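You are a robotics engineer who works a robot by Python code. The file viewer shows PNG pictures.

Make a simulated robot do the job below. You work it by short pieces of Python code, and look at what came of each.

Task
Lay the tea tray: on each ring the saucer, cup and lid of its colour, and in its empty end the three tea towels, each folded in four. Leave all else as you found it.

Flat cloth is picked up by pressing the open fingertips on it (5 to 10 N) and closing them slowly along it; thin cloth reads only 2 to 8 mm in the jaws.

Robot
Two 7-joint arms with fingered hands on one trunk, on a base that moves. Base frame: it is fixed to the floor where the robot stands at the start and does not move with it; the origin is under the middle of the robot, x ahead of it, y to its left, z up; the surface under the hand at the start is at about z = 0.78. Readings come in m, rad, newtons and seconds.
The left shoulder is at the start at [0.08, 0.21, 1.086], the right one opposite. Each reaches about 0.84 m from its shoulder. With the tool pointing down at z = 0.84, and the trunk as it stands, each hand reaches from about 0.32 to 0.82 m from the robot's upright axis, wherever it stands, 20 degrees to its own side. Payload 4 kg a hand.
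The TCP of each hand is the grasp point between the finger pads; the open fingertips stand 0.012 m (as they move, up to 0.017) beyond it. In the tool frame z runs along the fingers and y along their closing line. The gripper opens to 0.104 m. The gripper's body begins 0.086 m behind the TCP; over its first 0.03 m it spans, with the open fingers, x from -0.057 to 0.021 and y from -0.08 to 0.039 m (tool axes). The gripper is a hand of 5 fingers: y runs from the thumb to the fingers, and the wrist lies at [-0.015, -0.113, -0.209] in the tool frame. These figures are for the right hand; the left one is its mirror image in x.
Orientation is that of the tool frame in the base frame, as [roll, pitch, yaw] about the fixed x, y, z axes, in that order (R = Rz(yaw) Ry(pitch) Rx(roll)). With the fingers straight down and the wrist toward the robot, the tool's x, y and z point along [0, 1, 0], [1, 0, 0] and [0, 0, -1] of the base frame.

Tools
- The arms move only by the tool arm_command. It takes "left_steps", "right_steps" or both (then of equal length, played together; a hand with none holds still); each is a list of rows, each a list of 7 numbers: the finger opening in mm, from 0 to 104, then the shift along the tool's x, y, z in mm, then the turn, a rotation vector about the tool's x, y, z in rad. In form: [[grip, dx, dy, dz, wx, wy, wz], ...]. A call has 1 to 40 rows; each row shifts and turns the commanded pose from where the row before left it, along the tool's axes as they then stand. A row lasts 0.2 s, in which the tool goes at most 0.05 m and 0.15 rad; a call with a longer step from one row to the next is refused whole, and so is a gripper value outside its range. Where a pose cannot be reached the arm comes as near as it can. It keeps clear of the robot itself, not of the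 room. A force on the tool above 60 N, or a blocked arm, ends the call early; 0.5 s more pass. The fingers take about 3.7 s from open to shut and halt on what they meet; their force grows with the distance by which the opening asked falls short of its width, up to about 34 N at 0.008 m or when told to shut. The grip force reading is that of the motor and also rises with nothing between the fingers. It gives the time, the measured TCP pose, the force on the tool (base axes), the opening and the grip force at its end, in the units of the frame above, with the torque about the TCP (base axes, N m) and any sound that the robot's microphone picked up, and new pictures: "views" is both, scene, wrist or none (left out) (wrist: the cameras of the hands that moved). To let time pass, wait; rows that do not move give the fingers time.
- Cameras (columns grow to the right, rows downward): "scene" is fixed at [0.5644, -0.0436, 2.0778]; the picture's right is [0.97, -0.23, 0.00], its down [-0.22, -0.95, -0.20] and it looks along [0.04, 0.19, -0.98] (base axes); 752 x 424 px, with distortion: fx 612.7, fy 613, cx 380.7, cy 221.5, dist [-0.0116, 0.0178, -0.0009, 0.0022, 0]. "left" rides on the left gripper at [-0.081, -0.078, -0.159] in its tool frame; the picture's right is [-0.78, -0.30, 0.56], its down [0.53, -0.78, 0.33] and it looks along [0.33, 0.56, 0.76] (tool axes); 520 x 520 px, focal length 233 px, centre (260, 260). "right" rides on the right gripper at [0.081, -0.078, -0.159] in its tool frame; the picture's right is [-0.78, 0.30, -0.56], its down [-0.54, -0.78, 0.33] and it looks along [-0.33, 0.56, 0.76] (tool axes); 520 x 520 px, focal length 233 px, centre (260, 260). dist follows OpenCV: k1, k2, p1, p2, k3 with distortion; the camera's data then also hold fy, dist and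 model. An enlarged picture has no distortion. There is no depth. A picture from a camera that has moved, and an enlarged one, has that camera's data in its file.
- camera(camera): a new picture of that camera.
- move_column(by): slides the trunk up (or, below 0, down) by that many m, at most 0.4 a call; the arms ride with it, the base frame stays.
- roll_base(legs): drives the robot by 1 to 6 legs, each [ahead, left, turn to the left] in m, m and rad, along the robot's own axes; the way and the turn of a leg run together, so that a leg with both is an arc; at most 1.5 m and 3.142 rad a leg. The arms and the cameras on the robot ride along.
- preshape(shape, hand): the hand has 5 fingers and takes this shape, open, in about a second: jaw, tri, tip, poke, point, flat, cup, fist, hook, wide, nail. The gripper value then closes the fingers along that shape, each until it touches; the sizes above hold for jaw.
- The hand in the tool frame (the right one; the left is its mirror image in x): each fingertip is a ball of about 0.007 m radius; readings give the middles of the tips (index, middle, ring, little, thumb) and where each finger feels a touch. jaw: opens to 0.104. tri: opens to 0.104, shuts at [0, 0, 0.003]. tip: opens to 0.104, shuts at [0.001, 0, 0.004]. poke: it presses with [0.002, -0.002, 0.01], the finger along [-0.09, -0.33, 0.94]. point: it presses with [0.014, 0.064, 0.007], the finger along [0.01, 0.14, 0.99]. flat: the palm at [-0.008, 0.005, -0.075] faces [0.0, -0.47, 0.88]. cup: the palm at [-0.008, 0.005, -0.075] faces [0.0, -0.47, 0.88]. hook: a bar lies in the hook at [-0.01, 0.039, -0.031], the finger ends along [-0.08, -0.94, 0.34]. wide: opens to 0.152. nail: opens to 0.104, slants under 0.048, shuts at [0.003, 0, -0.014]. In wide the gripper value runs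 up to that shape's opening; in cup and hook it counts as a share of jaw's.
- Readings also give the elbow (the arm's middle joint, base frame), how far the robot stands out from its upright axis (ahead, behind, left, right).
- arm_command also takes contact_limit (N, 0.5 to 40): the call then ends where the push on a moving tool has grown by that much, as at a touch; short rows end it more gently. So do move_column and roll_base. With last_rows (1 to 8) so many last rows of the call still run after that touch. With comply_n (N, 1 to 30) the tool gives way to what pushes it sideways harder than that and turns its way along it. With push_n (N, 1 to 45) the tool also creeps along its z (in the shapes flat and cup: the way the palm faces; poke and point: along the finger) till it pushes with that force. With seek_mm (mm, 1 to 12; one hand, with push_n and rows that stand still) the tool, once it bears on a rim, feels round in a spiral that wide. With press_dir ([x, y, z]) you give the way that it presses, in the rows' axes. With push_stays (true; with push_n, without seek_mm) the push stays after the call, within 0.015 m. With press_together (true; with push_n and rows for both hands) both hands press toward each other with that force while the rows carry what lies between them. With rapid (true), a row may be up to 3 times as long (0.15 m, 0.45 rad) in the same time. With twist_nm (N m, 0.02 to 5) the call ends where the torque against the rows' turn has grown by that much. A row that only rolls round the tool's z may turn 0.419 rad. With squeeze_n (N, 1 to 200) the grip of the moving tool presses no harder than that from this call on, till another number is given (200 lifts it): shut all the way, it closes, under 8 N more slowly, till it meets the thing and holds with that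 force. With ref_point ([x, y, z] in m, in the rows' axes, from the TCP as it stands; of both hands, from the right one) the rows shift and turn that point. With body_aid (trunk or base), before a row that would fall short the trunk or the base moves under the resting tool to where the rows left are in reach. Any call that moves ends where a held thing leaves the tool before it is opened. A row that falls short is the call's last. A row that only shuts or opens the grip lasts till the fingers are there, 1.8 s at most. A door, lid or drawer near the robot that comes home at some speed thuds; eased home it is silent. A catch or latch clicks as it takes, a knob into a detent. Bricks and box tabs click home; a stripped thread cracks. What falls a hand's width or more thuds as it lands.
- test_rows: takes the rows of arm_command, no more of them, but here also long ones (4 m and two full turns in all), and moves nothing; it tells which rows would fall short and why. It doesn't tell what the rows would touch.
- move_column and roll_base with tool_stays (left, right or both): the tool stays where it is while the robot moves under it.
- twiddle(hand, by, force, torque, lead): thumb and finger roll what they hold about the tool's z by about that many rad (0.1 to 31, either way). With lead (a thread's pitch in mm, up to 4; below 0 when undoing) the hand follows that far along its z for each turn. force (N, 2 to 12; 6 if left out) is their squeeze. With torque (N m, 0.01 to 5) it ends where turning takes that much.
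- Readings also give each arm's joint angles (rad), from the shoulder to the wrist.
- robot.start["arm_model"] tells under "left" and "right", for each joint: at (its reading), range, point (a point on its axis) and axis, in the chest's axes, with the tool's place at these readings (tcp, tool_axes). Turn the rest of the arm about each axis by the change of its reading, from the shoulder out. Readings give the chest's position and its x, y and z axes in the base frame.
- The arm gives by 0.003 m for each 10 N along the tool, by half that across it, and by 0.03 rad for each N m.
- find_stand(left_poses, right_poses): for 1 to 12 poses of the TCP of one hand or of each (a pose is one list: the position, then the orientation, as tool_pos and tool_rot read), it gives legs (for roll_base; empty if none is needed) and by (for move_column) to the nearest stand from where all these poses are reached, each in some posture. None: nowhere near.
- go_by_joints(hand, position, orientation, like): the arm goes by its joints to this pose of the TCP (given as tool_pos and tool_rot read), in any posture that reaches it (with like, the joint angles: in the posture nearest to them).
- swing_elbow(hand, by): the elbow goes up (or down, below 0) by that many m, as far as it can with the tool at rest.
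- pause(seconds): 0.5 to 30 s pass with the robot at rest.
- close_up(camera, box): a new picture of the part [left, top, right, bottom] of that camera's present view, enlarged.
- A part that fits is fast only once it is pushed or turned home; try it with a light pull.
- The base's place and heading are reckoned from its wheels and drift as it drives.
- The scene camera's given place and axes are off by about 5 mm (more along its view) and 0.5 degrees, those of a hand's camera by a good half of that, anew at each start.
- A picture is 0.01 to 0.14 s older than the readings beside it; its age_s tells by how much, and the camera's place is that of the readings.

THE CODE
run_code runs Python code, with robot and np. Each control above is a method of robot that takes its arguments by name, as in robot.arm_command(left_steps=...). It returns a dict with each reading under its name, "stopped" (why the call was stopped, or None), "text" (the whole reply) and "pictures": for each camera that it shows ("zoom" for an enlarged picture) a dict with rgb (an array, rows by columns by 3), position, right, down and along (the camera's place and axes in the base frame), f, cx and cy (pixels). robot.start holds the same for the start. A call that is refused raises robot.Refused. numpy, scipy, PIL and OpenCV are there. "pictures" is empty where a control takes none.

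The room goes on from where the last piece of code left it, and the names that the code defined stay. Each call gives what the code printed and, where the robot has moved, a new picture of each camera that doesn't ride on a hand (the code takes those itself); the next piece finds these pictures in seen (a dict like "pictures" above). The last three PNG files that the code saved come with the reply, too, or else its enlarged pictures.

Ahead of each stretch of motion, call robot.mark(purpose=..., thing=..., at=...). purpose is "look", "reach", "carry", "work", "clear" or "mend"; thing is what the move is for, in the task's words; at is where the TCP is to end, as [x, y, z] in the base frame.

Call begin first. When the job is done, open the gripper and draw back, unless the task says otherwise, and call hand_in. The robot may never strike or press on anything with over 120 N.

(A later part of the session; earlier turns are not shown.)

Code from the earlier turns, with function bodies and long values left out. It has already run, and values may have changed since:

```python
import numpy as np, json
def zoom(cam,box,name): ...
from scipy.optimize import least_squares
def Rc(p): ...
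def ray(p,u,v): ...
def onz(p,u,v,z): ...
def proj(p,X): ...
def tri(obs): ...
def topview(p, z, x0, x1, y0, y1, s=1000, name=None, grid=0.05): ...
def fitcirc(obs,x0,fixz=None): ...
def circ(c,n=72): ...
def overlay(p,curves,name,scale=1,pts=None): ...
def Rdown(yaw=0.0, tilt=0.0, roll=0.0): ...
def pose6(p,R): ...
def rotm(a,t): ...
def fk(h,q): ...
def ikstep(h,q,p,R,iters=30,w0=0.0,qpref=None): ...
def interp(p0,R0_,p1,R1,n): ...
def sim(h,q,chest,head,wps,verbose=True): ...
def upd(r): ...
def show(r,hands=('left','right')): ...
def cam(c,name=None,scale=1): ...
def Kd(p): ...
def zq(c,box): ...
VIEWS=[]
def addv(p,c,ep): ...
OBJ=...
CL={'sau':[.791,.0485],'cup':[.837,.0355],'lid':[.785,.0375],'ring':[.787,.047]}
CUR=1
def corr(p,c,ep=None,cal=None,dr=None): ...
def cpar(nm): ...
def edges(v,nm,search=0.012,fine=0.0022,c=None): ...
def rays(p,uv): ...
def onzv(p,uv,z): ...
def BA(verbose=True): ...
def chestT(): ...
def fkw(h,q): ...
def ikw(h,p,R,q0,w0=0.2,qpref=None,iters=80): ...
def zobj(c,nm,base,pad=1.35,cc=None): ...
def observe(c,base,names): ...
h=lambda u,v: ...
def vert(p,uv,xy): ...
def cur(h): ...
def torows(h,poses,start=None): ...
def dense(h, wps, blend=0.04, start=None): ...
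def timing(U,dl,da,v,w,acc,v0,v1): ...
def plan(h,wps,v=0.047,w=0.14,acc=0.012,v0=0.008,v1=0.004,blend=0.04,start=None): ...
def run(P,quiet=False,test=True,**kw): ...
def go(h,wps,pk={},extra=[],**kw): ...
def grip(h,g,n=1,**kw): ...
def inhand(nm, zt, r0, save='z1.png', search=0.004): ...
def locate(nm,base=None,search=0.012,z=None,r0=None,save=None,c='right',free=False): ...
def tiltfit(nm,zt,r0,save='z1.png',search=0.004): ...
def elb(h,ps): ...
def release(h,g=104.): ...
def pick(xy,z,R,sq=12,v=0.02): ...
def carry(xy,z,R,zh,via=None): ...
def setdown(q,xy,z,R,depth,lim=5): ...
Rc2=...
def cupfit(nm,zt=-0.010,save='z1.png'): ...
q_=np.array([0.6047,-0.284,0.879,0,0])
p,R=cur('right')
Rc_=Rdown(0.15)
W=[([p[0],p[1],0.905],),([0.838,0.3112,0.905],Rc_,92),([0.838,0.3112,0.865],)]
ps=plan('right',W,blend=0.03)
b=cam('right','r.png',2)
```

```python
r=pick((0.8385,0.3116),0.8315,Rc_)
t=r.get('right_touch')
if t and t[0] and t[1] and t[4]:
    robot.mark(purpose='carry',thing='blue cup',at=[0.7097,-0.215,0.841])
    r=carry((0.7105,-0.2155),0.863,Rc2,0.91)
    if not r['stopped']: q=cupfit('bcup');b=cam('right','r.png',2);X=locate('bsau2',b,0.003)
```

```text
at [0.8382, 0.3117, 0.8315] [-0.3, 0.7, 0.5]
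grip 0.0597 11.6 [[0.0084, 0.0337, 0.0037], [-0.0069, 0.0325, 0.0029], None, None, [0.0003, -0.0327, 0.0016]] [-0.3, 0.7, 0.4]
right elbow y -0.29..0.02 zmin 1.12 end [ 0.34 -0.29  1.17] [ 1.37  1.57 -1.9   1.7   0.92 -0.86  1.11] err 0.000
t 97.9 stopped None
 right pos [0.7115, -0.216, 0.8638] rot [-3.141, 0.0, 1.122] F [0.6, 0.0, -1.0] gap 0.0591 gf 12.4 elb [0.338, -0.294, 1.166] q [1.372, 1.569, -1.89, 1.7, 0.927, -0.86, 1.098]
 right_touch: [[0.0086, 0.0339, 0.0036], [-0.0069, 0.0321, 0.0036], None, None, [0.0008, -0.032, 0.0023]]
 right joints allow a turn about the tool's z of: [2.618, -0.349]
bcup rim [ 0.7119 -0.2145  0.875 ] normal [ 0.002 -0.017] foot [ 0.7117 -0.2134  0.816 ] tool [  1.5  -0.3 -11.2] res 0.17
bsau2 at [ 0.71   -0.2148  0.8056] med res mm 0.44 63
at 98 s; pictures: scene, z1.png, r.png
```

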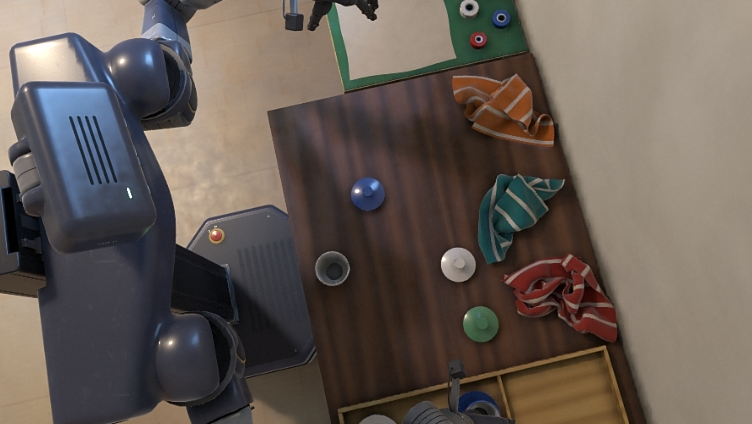

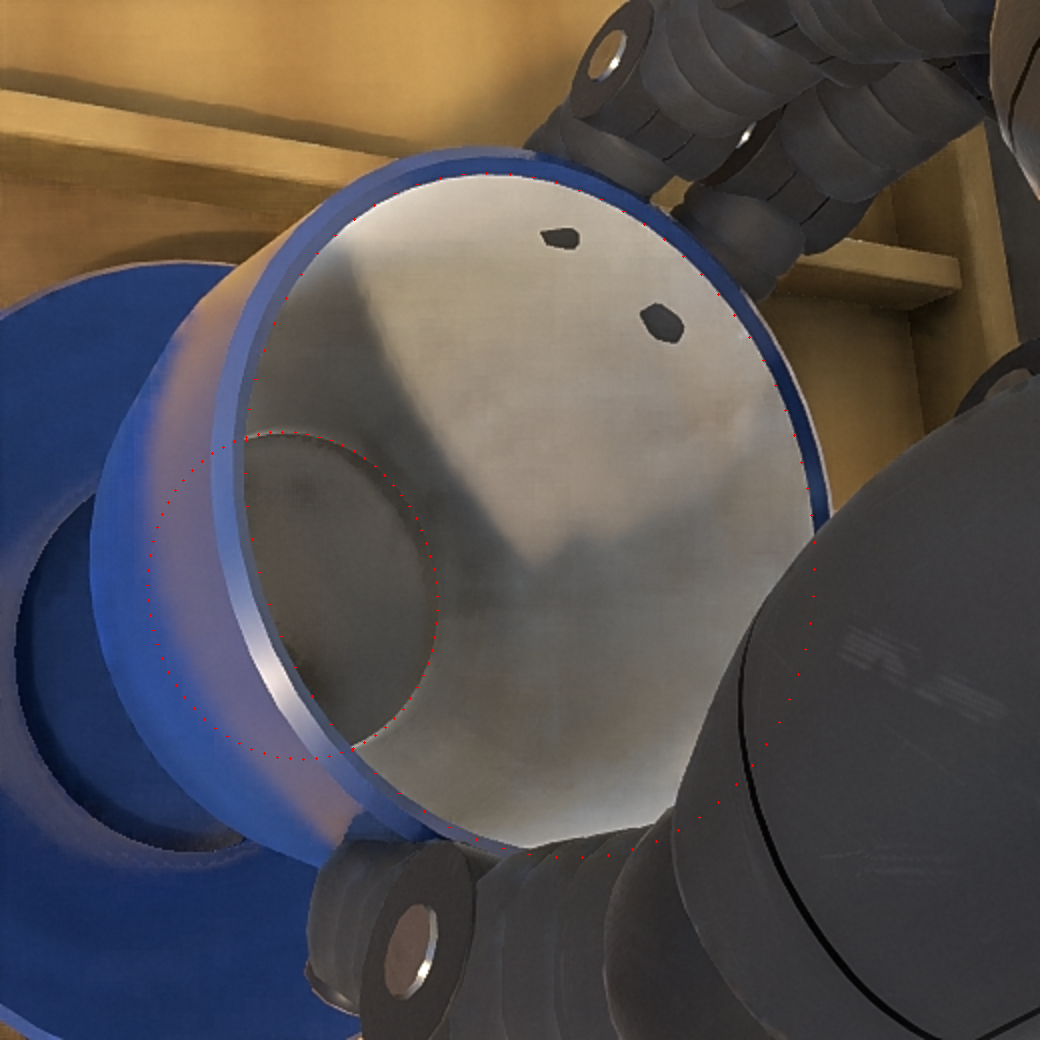

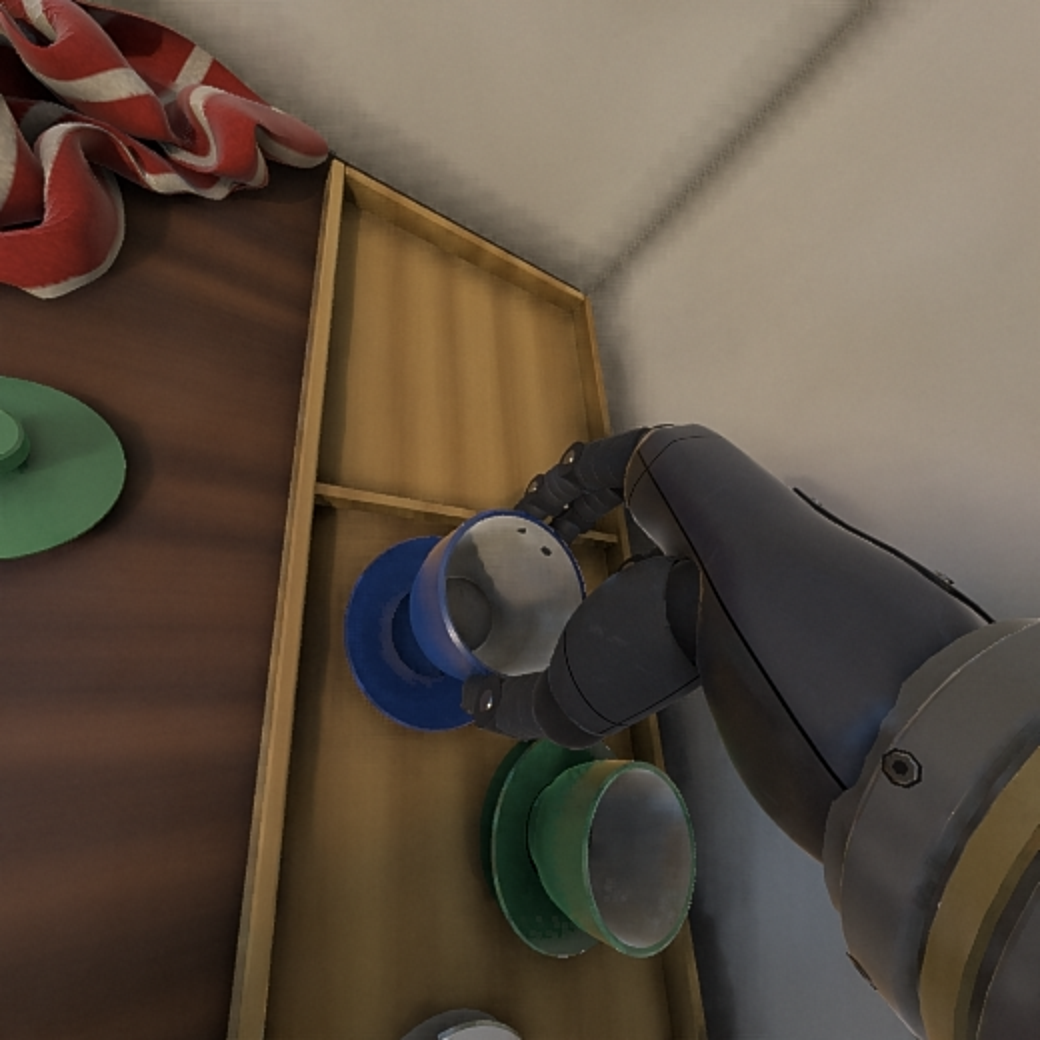

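```python
r=setdown(np.array([0.712,-0.2145,0.875,0,0]),(0.7098,-0.215),0.838,Rc2,0.059)
q=cupfit('bcup',save=None)
p,R=cur('right')
for yaw in (-0.8,-0.5,-0.2,0.3,0.8,1.2):
    W=[([p[0],p[1],0.905],),([0.4933,0.1336,0.905],Rdown(yaw),92),([0.4933,0.1336,0.832],)]
    ps=plan('right',W,blend=0.03);print(yaw,len(ps),robot.test_rows(right_steps=torows('right',ps))['text'][:230].split('right fingertips')[0]);elb('right',ps)
```

```text
t 100.1 stopped stopped in row 7 (right hand): the force on the tool changed by as much as was asked; the commanded pose now lies on the row's line, as far along as the tool got
 right pos [0.7091, -0.2154, 0.8413] rot [-3.141, 0.0, 1.122] F [-0.1, 0.7, 0.9] gap 0.0591 gf 12.3 elb [0.34, -0.294, 1.153] q [1.368, 1.522, -1.93, 1.684, 0.859, -0.834, 1.127]
 right_touch: [[0.0085, 0.0335, 0.003], [-0.0073, 0.0312, 0.0027], None, None, [0.0004, -0.0317, 0.002]]
 right joints allow a turn about the tool's z of: [2.618, -0.349]
 stopped in row 7 (right hand): the force on the tool changed by as much as was asked; the commanded pose now lies on the row's line, as far along as the tool got
bcup rim [ 0.7096 -0.214   0.8525] normal [ 0.003 -0.026] foot [ 0.7094 -0.2125  0.7935] tool [  1.4  -0.2 -11.2] res 0.15
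-0.8 15 every row is in reach

right elbow y -0.30..-0.02 zmin 1.10 end [ 0.59 -0.02  1.1 ] [ 0.03  1.35 -2.    2.12  1.05 -1.98  2.98] err 0.001
-0.5 15 every row is in reach

right elbow y -0.30..-0.03 zmin 1.12 end [ 0.59 -0.03  1.12] [ 0.05  1.41 -2.1   2.23  0.89 -1.88  2.8 ] err 0.000
-0.2 15 every row is in reach

right elbow y -0.30..-0.08 zmin 1.09 end [ 0.58 -0.08  1.09] [ 0.23  1.3  -2.15  2.32  0.55 -1.87  2.42] err 0.000
0.3 15 right hand would fall short: row 10, 11, 12 (row 10: the arm would meet the robot's body; short by 0.015 m and 0.035 rad; another posture of the arm reaches the last pose; with body_aid the robot looks for a place from which the r
right elbow y -0.30..-0.18 zmin 1.08 end [ 0.52 -0.18  1.08] [ 0.62  1.28 -2.28  2.43  0.19 -1.49  1.78] err 0.000
0.8 15 every row is in reach

right elbow y -0.30..-0.25 zmin 1.09 end [ 0.44 -0.25  1.09] [ 1.01  1.3  -2.25  2.4   0.33 -0.94  1.  ] err 0.000
1.2 18 every row is in reach

right elbow y -0.30..-0.26 zmin 1.13 end [ 0.44 -0.26  1.13] [ 1.03  1.44 -2.18  2.3   0.82 -0.61  0.35] err 0.000
at 100 s; pictures: scene, 192_zoom.png
```

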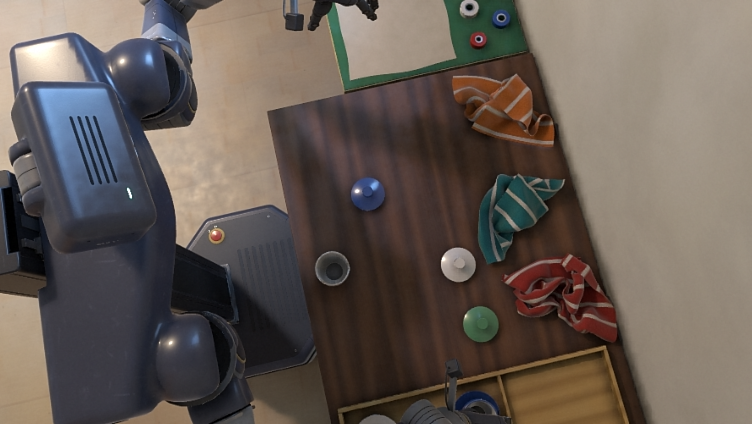

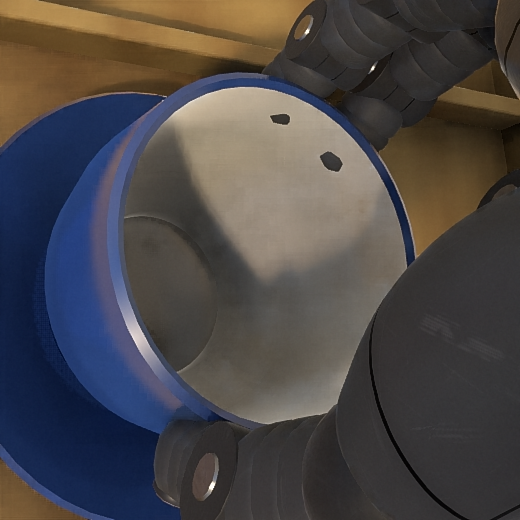

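```python
robot.mark(purpose='clear',thing='blue cup',at=[0.709,-0.215,0.9])
release('right',90)
robot.mark(purpose='reach',thing='white cup',at=[0.4933,0.1336,0.832])
p,R=cur('right');Rc_=Rdown(0.85)
W=[([p[0],p[1],0.9],),([0.4933,0.1336,0.895],Rc_,92),([0.4933,0.1336,0.862],)]
ps=plan('right',W,blend=0.03);elb('right',ps)
r=run({'right':ps})
b=cam('right','r.png',2);X=locate('wcup',b,0.003,r0=0.0319,z=0.8413);X=locate('wcup',b,0.003,save='z1.png')
st=(np.array([0.4933,0.1336,0.832]),Rc_)
for yaw in (0.4,0.1,-0.3):
    W=[([0.4933,0.1336,0.832],),([0.4933,0.1336,0.88],),([0.56,-0.03,0.885],Rdown((yaw+.85)/2)),([0.508,-0.215,0.885],Rdown(yaw)),([0.508,-0.215,0.841],)]
    ps=plan('right',W,blend=0.03);print(yaw,len(ps),robot.test_rows(right_steps=torows('right',ps))['text'][:230].split('right fingertips')[0]);elb('right',ps)
```

```text
opened 0.0894 None None
right elbow y -0.30..-0.26 zmin 1.12 end [ 0.44 -0.26  1.12] [ 1.01  1.39 -2.11  2.45  0.52 -0.93  0.91] err 0.000
t 105.8 stopped None
 right pos [0.4937, 0.1337, 0.8627] rot [-3.136, -0.004, 2.417] F [0.8, 1.6, 0.5] gap 0.0900 gf 0.1 elb [0.436, -0.259, 1.115] q [1.026, 1.388, -2.107, 2.459, 0.539, -0.934, 0.895]
 right joints allow a turn about the tool's z of: [0.873, -0.349]
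wcup at [0.4958 0.1339 0.8413] med res mm 1.67 73
wcup at [0.4956 0.134  0.8417] med res mm 0.09 70
0.4 13 every row is in reach

right elbow y -0.29..-0.24 zmin 1.10 end [ 0.26 -0.26  1.31] [ 1.69  2.03 -2.55  1.9   0.32  0.36  1.08] err 0.003
0.1 13 right hand would fall short: row 8, 9, 10, 11 (row 8: the arm would meet the robot's body; short by 0.004 m and 0.0 rad; another posture of the arm reaches the last pose; with body_aid the robot looks for a place from which the ro
right elbow y -0.29..-0.24 zmin 1.10 end [ 0.24 -0.25  1.31] [ 1.75  2.03 -2.51  2.02  0.89  0.12  0.71] err 0.000
-0.3 14 right hand would fall short: row 9, 10, 11 (row 9: the arm would meet the robot's body; short by 0.004 m and 0.017 rad; another posture of the arm reaches the last pose; with body_aid the robot looks for a place from which the row
right elbow y -0.30..-0.25 zmin 1.10 end [ 0.21 -0.26  1.27] [ 1.85  1.9  -2.36  2.16  0.31 -0.35  1.51] err 0.012
at 106 s; pictures: scene, r.png, z1.png
```

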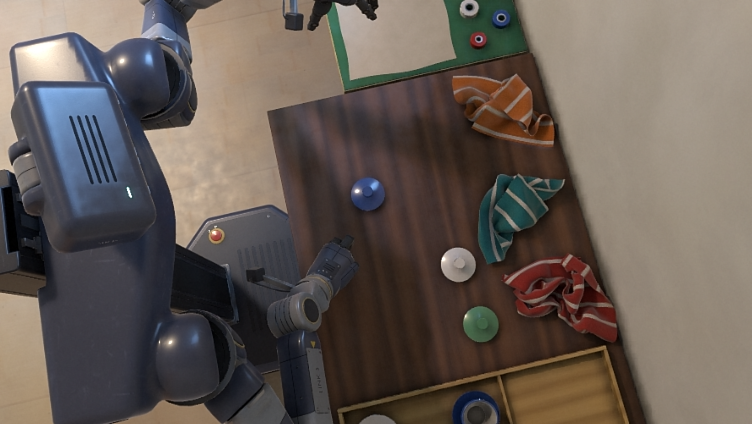

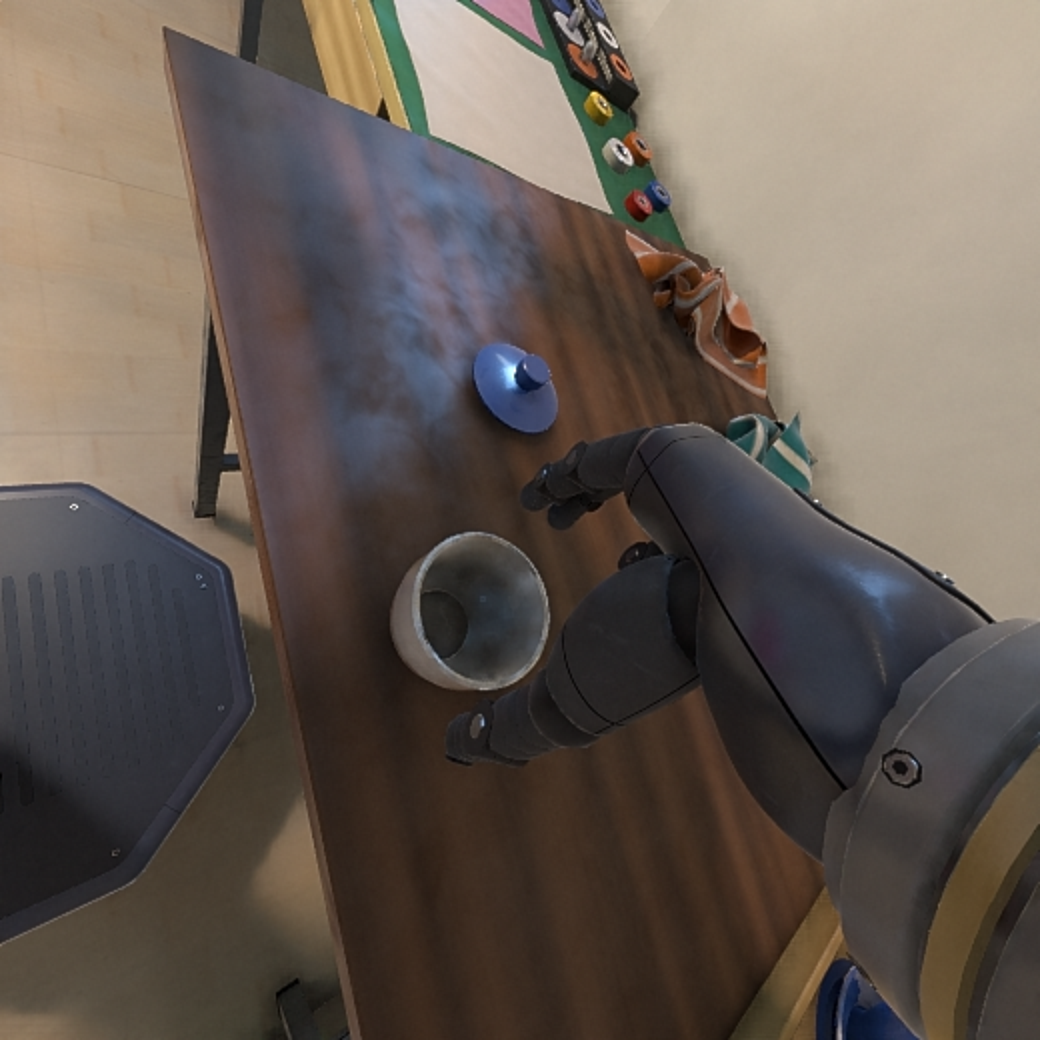

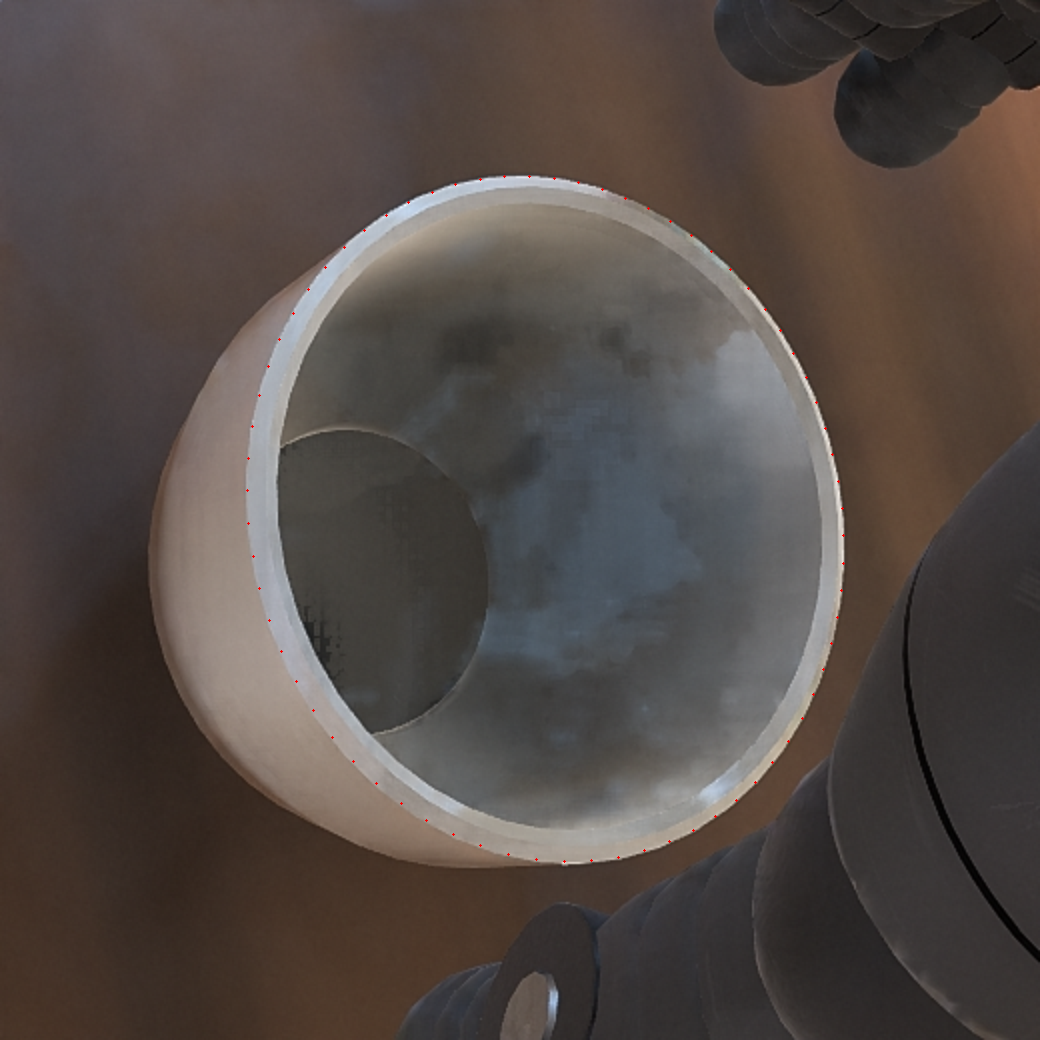

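```python
r=pick((0.4946,0.134),0.8315,Rc_)
p,_=cur('right')
for yaw,mid in ((-0.85,0.59),(-0.7,0.6),(-1.0,0.58),(0.4,0.56)):
    W=[([p[0],p[1],0.88],),([mid,-0.04,0.88],Rdown((yaw+.85)/2)),([0.508,-0.215,0.88],Rdown(yaw)),([0.508,-0.215,0.841],)]
    ps=plan('right',W,blend=0.06,v=0.042,acc=0.007,v0=0.004);print(yaw,len(ps),robot.test_rows(right_steps=torows('right',ps))['text'][:230].split('right fingertips')[0]);elb('right',ps)
```

```text
at [0.4946, 0.1336, 0.8311] [0.9, 0.2, 0.5]
grip 0.0609 11.7 [[0.0082, 0.0338, 0.0038], [-0.0067, 0.0332, 0.0041], None, None, [0.0003, -0.0324, 0.0028]] [1.0, 0.2, 0.6]
-0.85 20 every row is in reach

right elbow y -0.30..-0.26 zmin 1.09 end [ 0.2  -0.28  1.2 ] [ 1.85  1.66 -2.21  2.26  0.44 -1.02  1.76] err 0.000
-0.7 19 every row is in reach

right elbow y -0.30..-0.26 zmin 1.09 end [ 0.2  -0.28  1.23] [ 1.85  1.76 -2.27  2.25  0.39 -0.82  1.72] err 0.000
-1.0 21 every row is in reach

right elbow y -0.30..-0.26 zmin 1.09 end [ 0.2  -0.28  1.16] [ 1.85  1.52 -2.13  2.26  0.46 -1.24  1.77] err 0.000
0.4 16 right hand would fall short: row 11, 12, 13 (row 11: the arm would meet the robot's body; short by 0.037 m and 0.052 rad; another posture of the arm reaches the last pose; with body_aid the robot looks for a place from which the r
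right elbow y -0.29..-0.24 zmin 1.09 end [ 0.26 -0.26  1.31] [ 1.69  2.03 -2.55  1.9   0.32  0.36  1.08] err 0.003
at 109 s; pictures: scene
```

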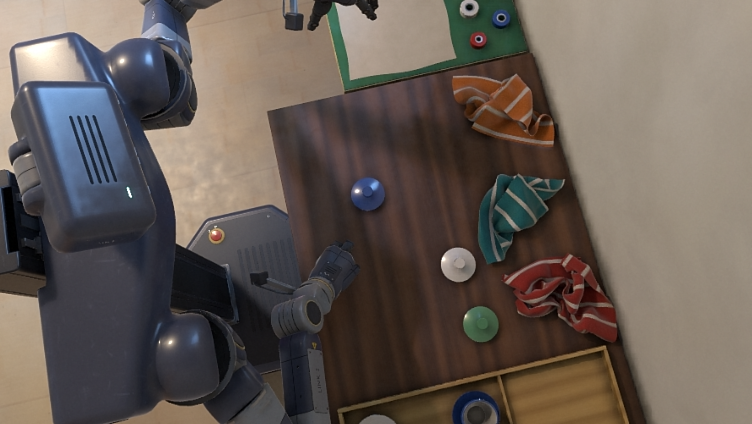

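```python
robot.mark(purpose='carry',thing='white cup',at=[0.5083,-0.2152,0.841])
Rw2=Rdown(-0.95)
W=[([p[0],p[1],0.88],),([0.58,-0.04,0.88],Rdown(-0.05)),([0.5083,-0.2152,0.88],Rw2),([0.5083,-0.2152,0.862],)]
ps=plan('right',W,blend=0.06,v=0.042,acc=0.007,v0=0.004);r=run({'right':ps})
if not r['stopped']: q=cupfit('wcup');b=cam('right','r.png',2);X=locate('wsau2',b,0.003)
```

```text
t 113.2 stopped None
 right pos [0.5088, -0.2153, 0.8628] rot [3.14, 0.002, 0.625] F [0.0, 0.2, 0.0] gap 0.0606 gf 12.2 elb [0.222, -0.281, 1.231] q [1.775, 1.751, -2.189, 2.29, 0.527, -1.079, 1.894]
 right_touch: [[0.009, 0.0344, 0.0042], [-0.0078, 0.0333, 0.0036], None, None, [0.0, -0.0322, 0.003]]
 right joints allow a turn about the tool's z of: [1.571, 0.0]
wcup rim [ 0.5089 -0.216   0.8739] normal [ 0.014 -0.026] foot [ 0.508  -0.2145  0.8149] tool [ -0.4   0.7 -11.1] res 0.1
wsau2 at [ 0.5064 -0.2145  0.8056] med res mm 0.05 56
at 113 s; pictures: scene, z1.png, r.png
```

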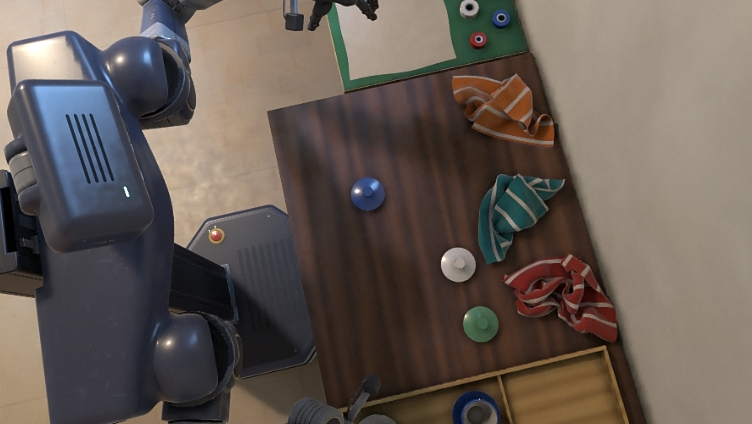

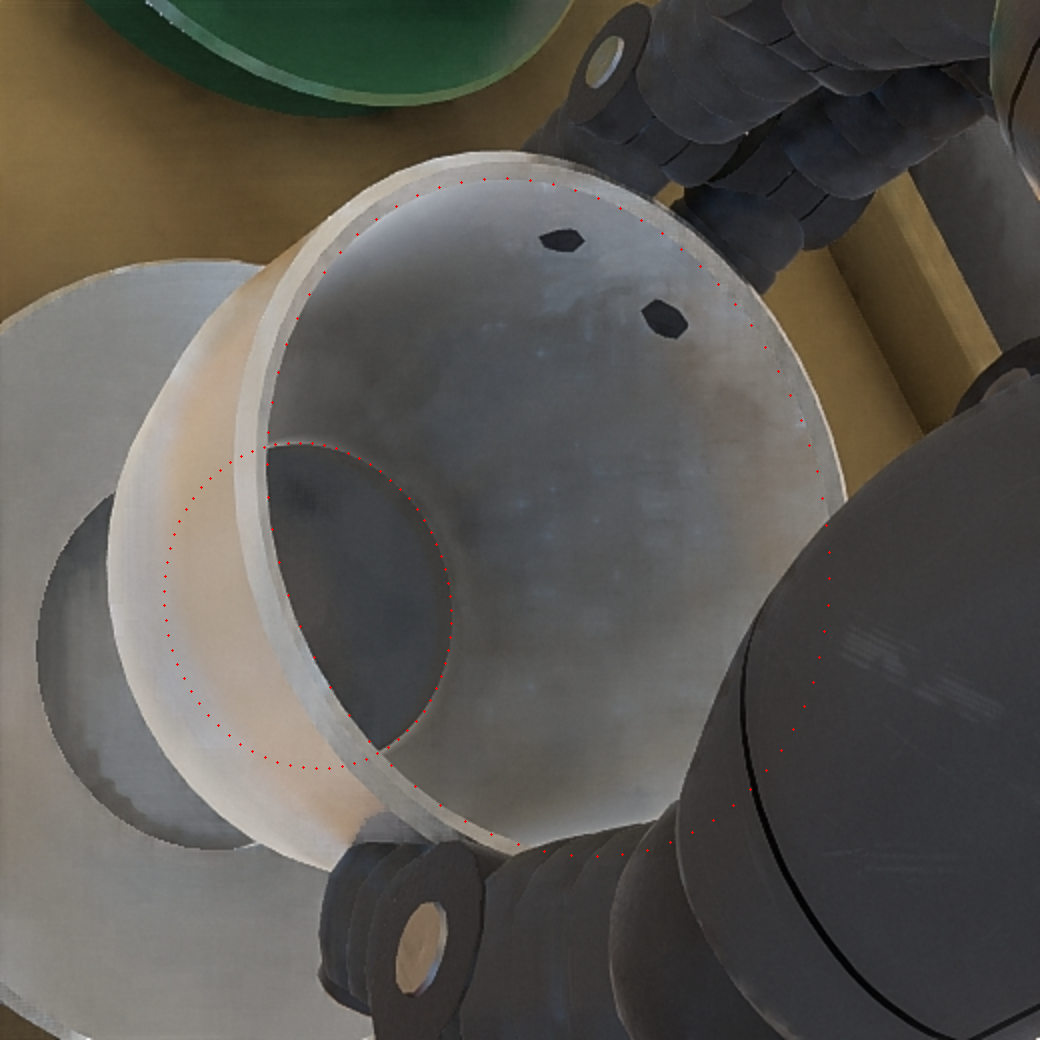

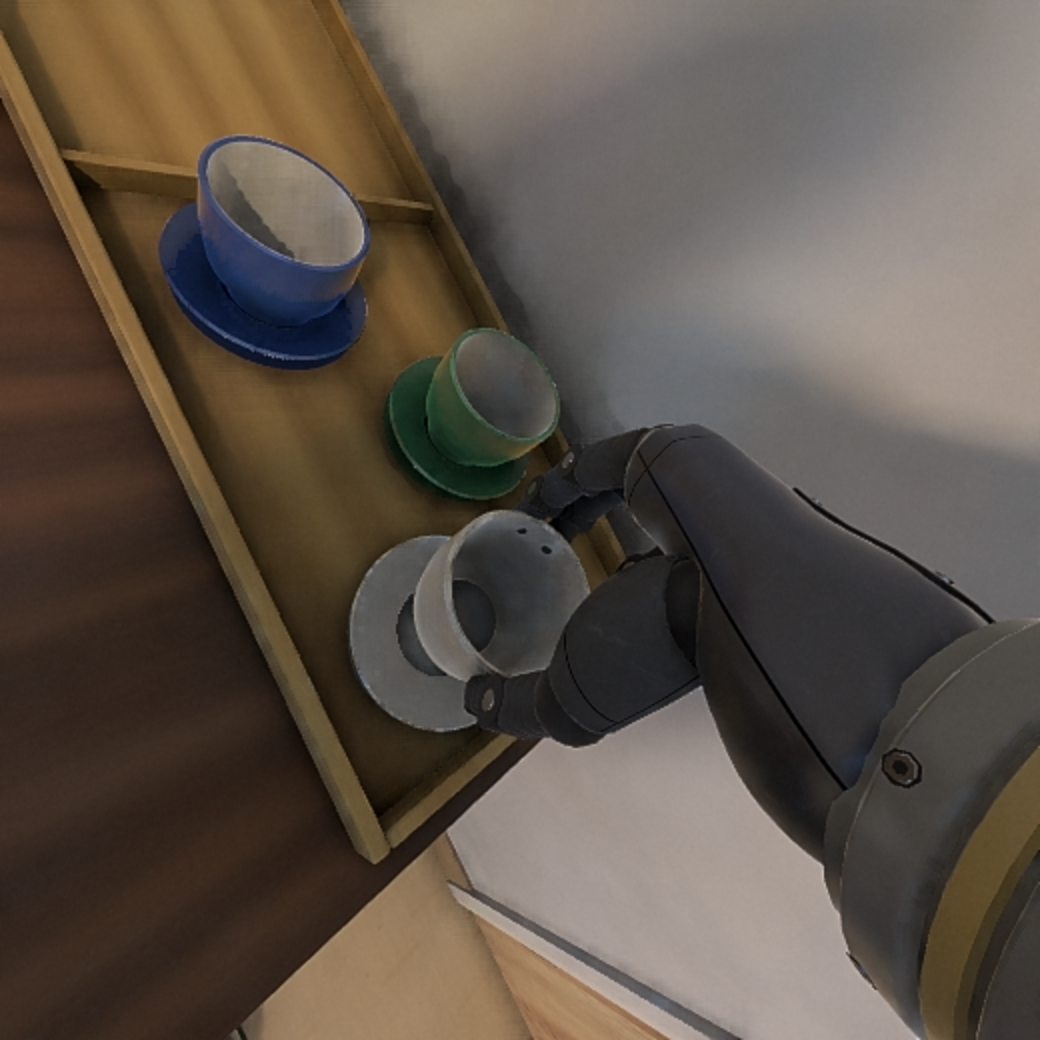

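```python
r=setdown(np.array([0.5085,-0.2153,0.875,0,0]),(0.5064,-0.2145),0.838,Rw2,0.059)
q=cupfit('wcup',save=None)
CL['cup2']=[0.8515,0.0348]
OBJ['gcup2']=[0.607,-0.285,'cup2'];OBJ['bcup2']=[0.7096,-0.2148,'cup2'];OBJ['wcup2']=[0.5065,-0.2148,'cup2']
b=cam('right')
for n in('gcup2','bcup2'): locate(n,b,0.003);locate(n,b,0.003,free=True)
v=VIEWS[18];pc=corr(v['p'],'right');c=cpar('wlid')
overlay(pc,[circ(c),circ([c[0],c[1],0.815,0.0115]),circ([c[0],c[1],0.80,0.0115])],'z1.png',2)
```

```text
t 114.8 stopped None
 right pos [0.5065, -0.2144, 0.84] rot [3.138, 0.004, 0.616] F [0.3, 0.0, 2.8] gap 0.0591 gf 11.7 elb [0.224, -0.286, 1.205] q [1.768, 1.658, -2.255, 2.255, 0.422, -1.107, 1.918]
 right_touch: [[0.0082, 0.0329, 0.0032], [-0.0064, 0.0317, 0.0037], None, None, [0.0001, -0.0334, 0.0024]]
 right joints allow a turn about the tool's z of: [1.571, -0.349]
wcup rim [ 0.5062 -0.2142  0.8523] normal [-0.007 -0.026] foot [ 0.5066 -0.2127  0.7933] tool [ -0.2  -0.3 -12.3] res 0.11
gcup2 at [ 0.6057 -0.286   0.8515] med res mm 0.05 83
gcup2 at [ 0.6057 -0.286   0.8515] med res mm 0.06 83
bcup2 at [ 0.7084 -0.2152  0.8515] med res mm 2.46 82
bcup2 at [ 0.7085 -0.2153  0.8514] med res mm 2.43 82
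at 115 s; pictures: scene, z1.png
```

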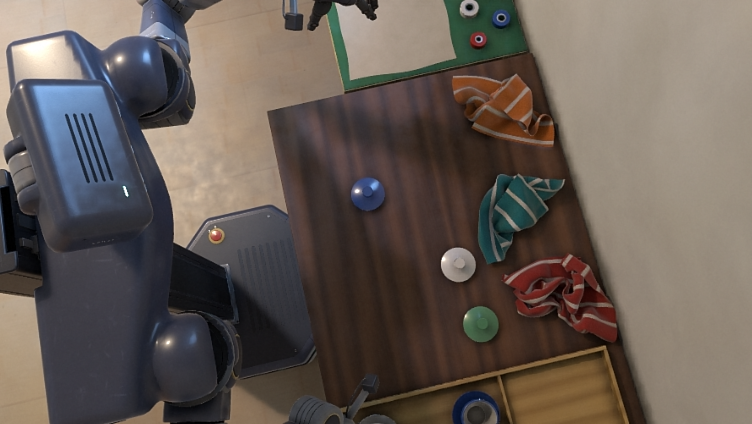

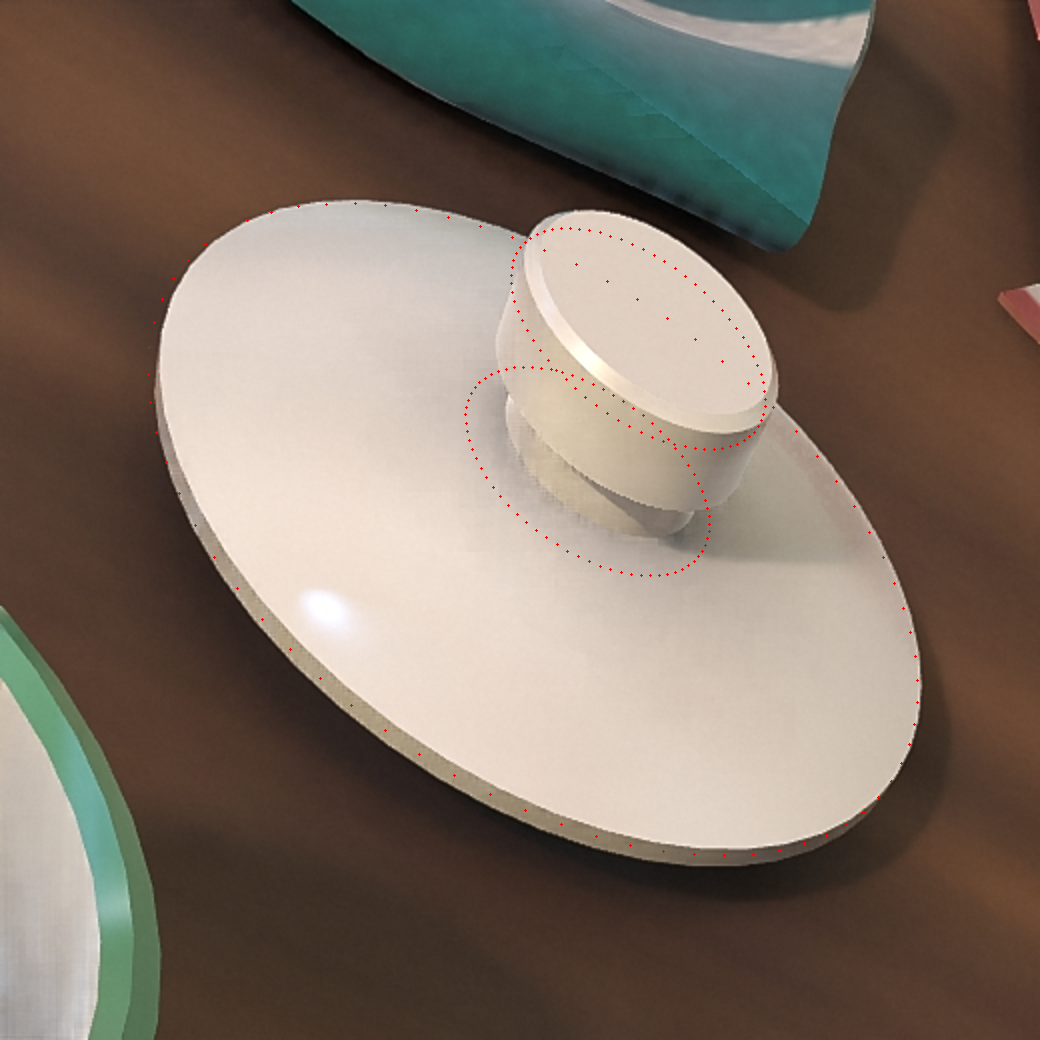

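```python
robot.mark(purpose='clear',thing='white cup',at=[0.5065,-0.2144,0.9])
release('right',88)
robot.mark(purpose='reach',thing='green lid',at=[0.7653,-0.0425,0.815])
p,R=cur('right');Rl=Rdown(-0.45)
W=[([p[0],p[1],0.895],),([0.7653,-0.0425,0.895],Rl,50),([0.7653,-0.0425,0.845],)]
ps=plan('right',W,blend=0.025);elb('right',ps)
r=run({'right':ps})
b=cam('right','r.png',2);X=locate('glid',b,0.003,save='z1.png');Rgl=b;print(r['right_fingertips'])
```

```text
opened 0.087 None None
right elbow y -0.29..-0.23 zmin 1.18 end [ 0.49 -0.23  1.18] [ 0.81  1.57 -1.99  1.65  0.82 -1.08  1.63] err 0.000
t 120.0 stopped None
 right pos [0.765, -0.0421, 0.8438] rot [-3.14, -0.005, 1.124] F [0.1, 0.3, 0.7] gap 0.0498 gf 0.1 elb [0.486, -0.23, 1.168] q [0.833, 1.555, -1.965, 1.665, 0.808, -1.093, 1.609]
 right joints allow a turn about the tool's z of: [2.269, -0.698]
glid at [ 0.7653 -0.042   0.7929] med res mm 0.29 82
[[0.0089, 0.0319, 0.0035], [-0.0086, 0.0323, 0.0044], [-0.0246, -0.0068, -0.0548], [-0.0371, -0.0083, -0.0623], [0.0005, -0.0336, 0.003]]
at 120 s; pictures: scene, r.png, z1.png
```

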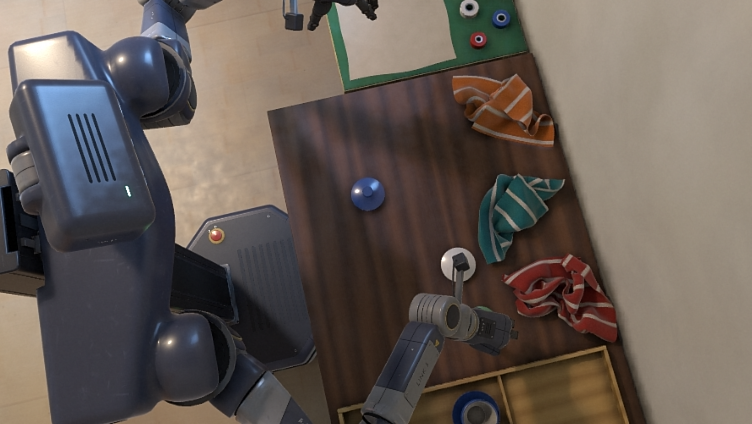

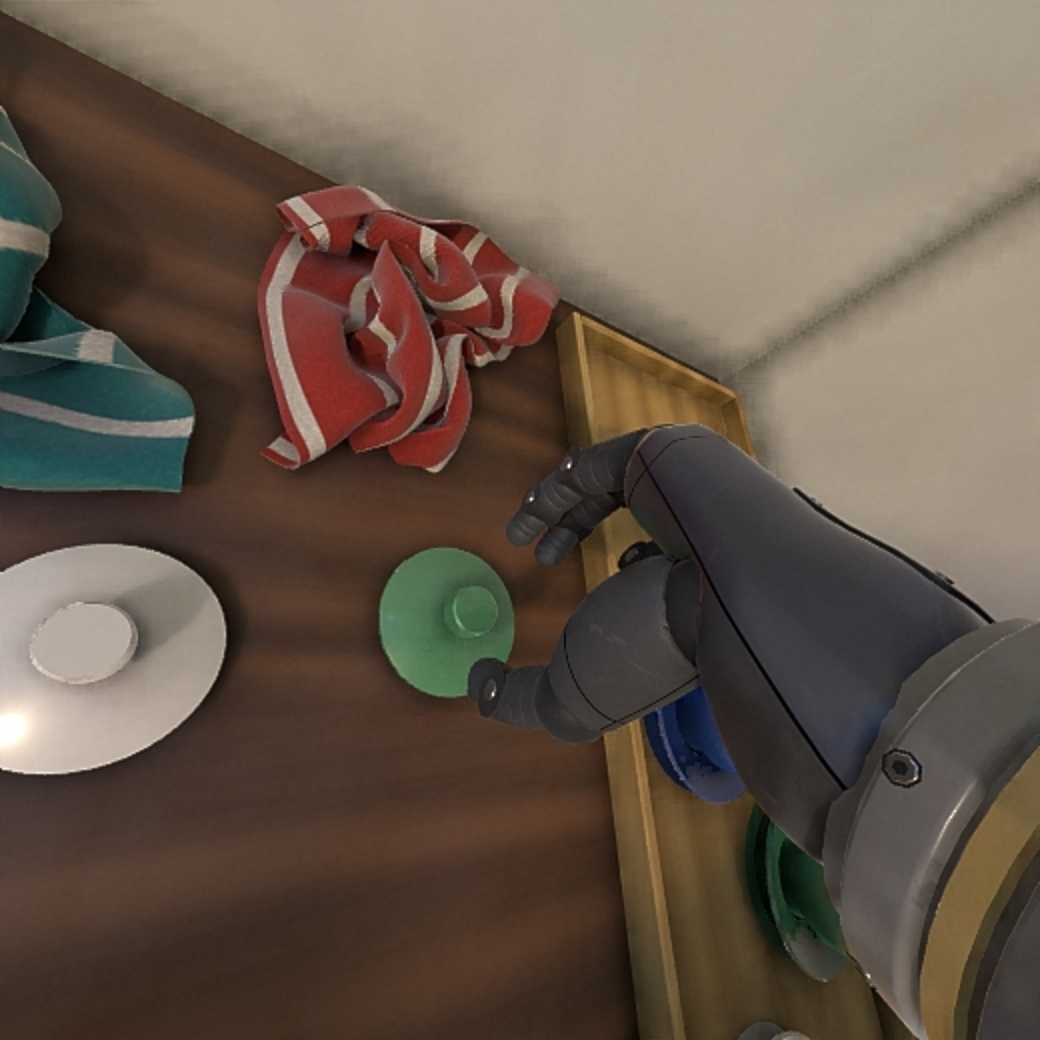

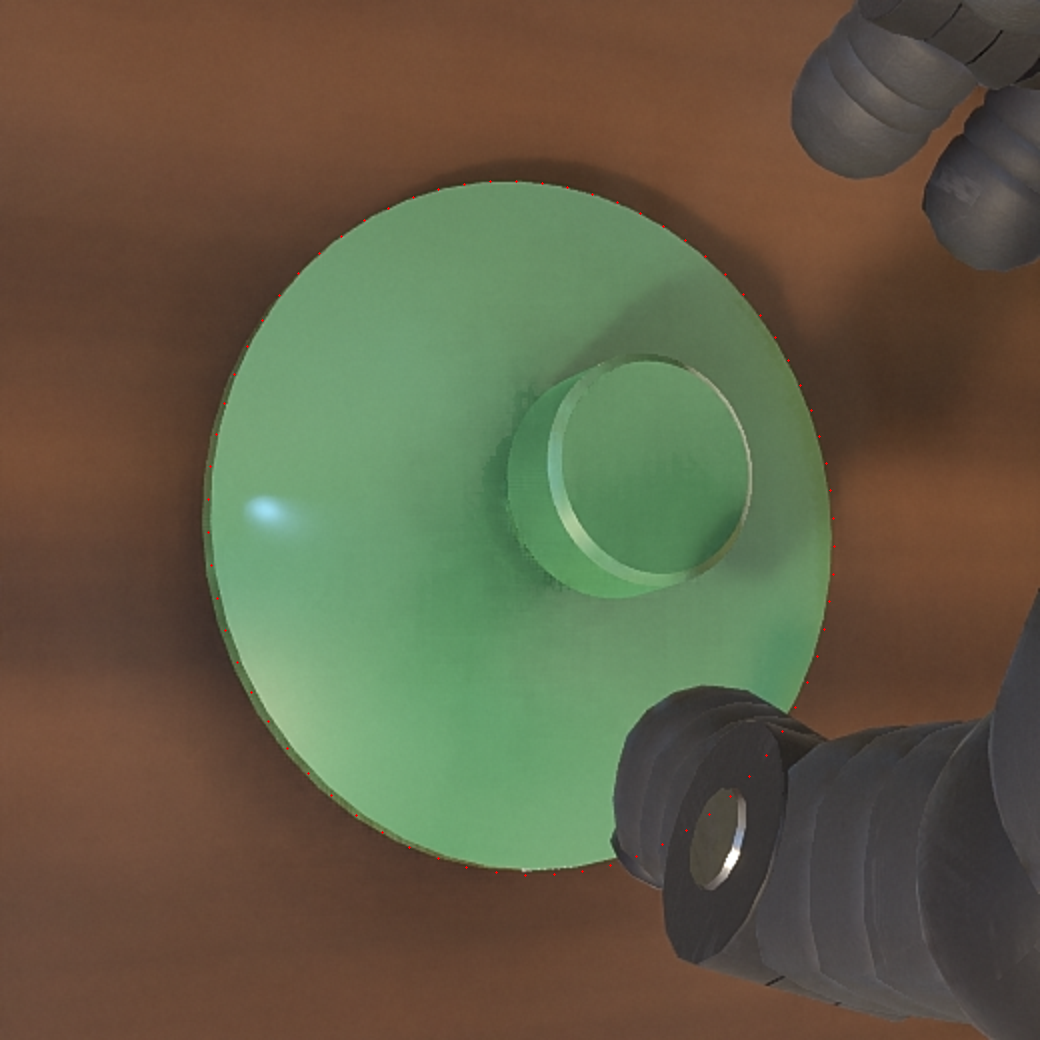

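```python
r=pick((0.7645,-0.0419),0.8145,Rl,sq=10)
t=r.get('right_touch')
if t and t[0] and t[1] and t[4]:
    robot.mark(purpose='carry',thing='green lid',at=[0.606,-0.2858,0.875])
    Rl2=Rdown(-0.6)
    r=carry((0.606,-0.2858),0.895,Rl2,0.91)
    if not r['stopped']: q=tiltfit('glid',0.0215,0.0367);b=cam('right','r.png',2);X=locate('gcup2',b,0.002,save='z2.png')
```

```text
at [0.7646, -0.0424, 0.8145] [-0.7, -0.7, -0.1]
grip 0.0153 7.2 [[0.008, 0.0093, 0.0038], [-0.0046, 0.005, 0.0034], None, None, [0.0017, -0.0106, 0.0029]] [-0.5, -0.8, 0.0]
right elbow y -0.29..-0.23 zmin 1.16 end [ 0.24 -0.28  1.24] [ 1.71  1.79 -1.98  1.89  1.02 -0.71  1.13] err 0.000
t 127.6 stopped None
 right pos [0.6052, -0.2853, 0.8941] rot [3.14, 0.0, 0.967] F [0.6, 0.3, -1.3] gap 0.0114 gf 10.4 elb [0.233, -0.284, 1.23] q [1.73, 1.759, -1.963, 1.89, 0.998, -0.73, 1.114]
 right_touch: [[0.0082, 0.0105, 0.0042], [-0.0037, 0.0042, 0.0037], None, None, [0.0026, -0.0113, 0.0034]]
 right joints allow a turn about the tool's z of: [2.443, 0.0]
glid held at [ 0.606  -0.2817  0.87  ] normal [0.021 0.001] tool [ 3.4 -1.4 24.1] [ 0.013  0.019 -1.   ] res 0.1 75
gcup2 at [ 0.608  -0.2862  0.8515] med res mm 0.6 52
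at 128 s; pictures: scene, z1.png, r.png, z2.png
```

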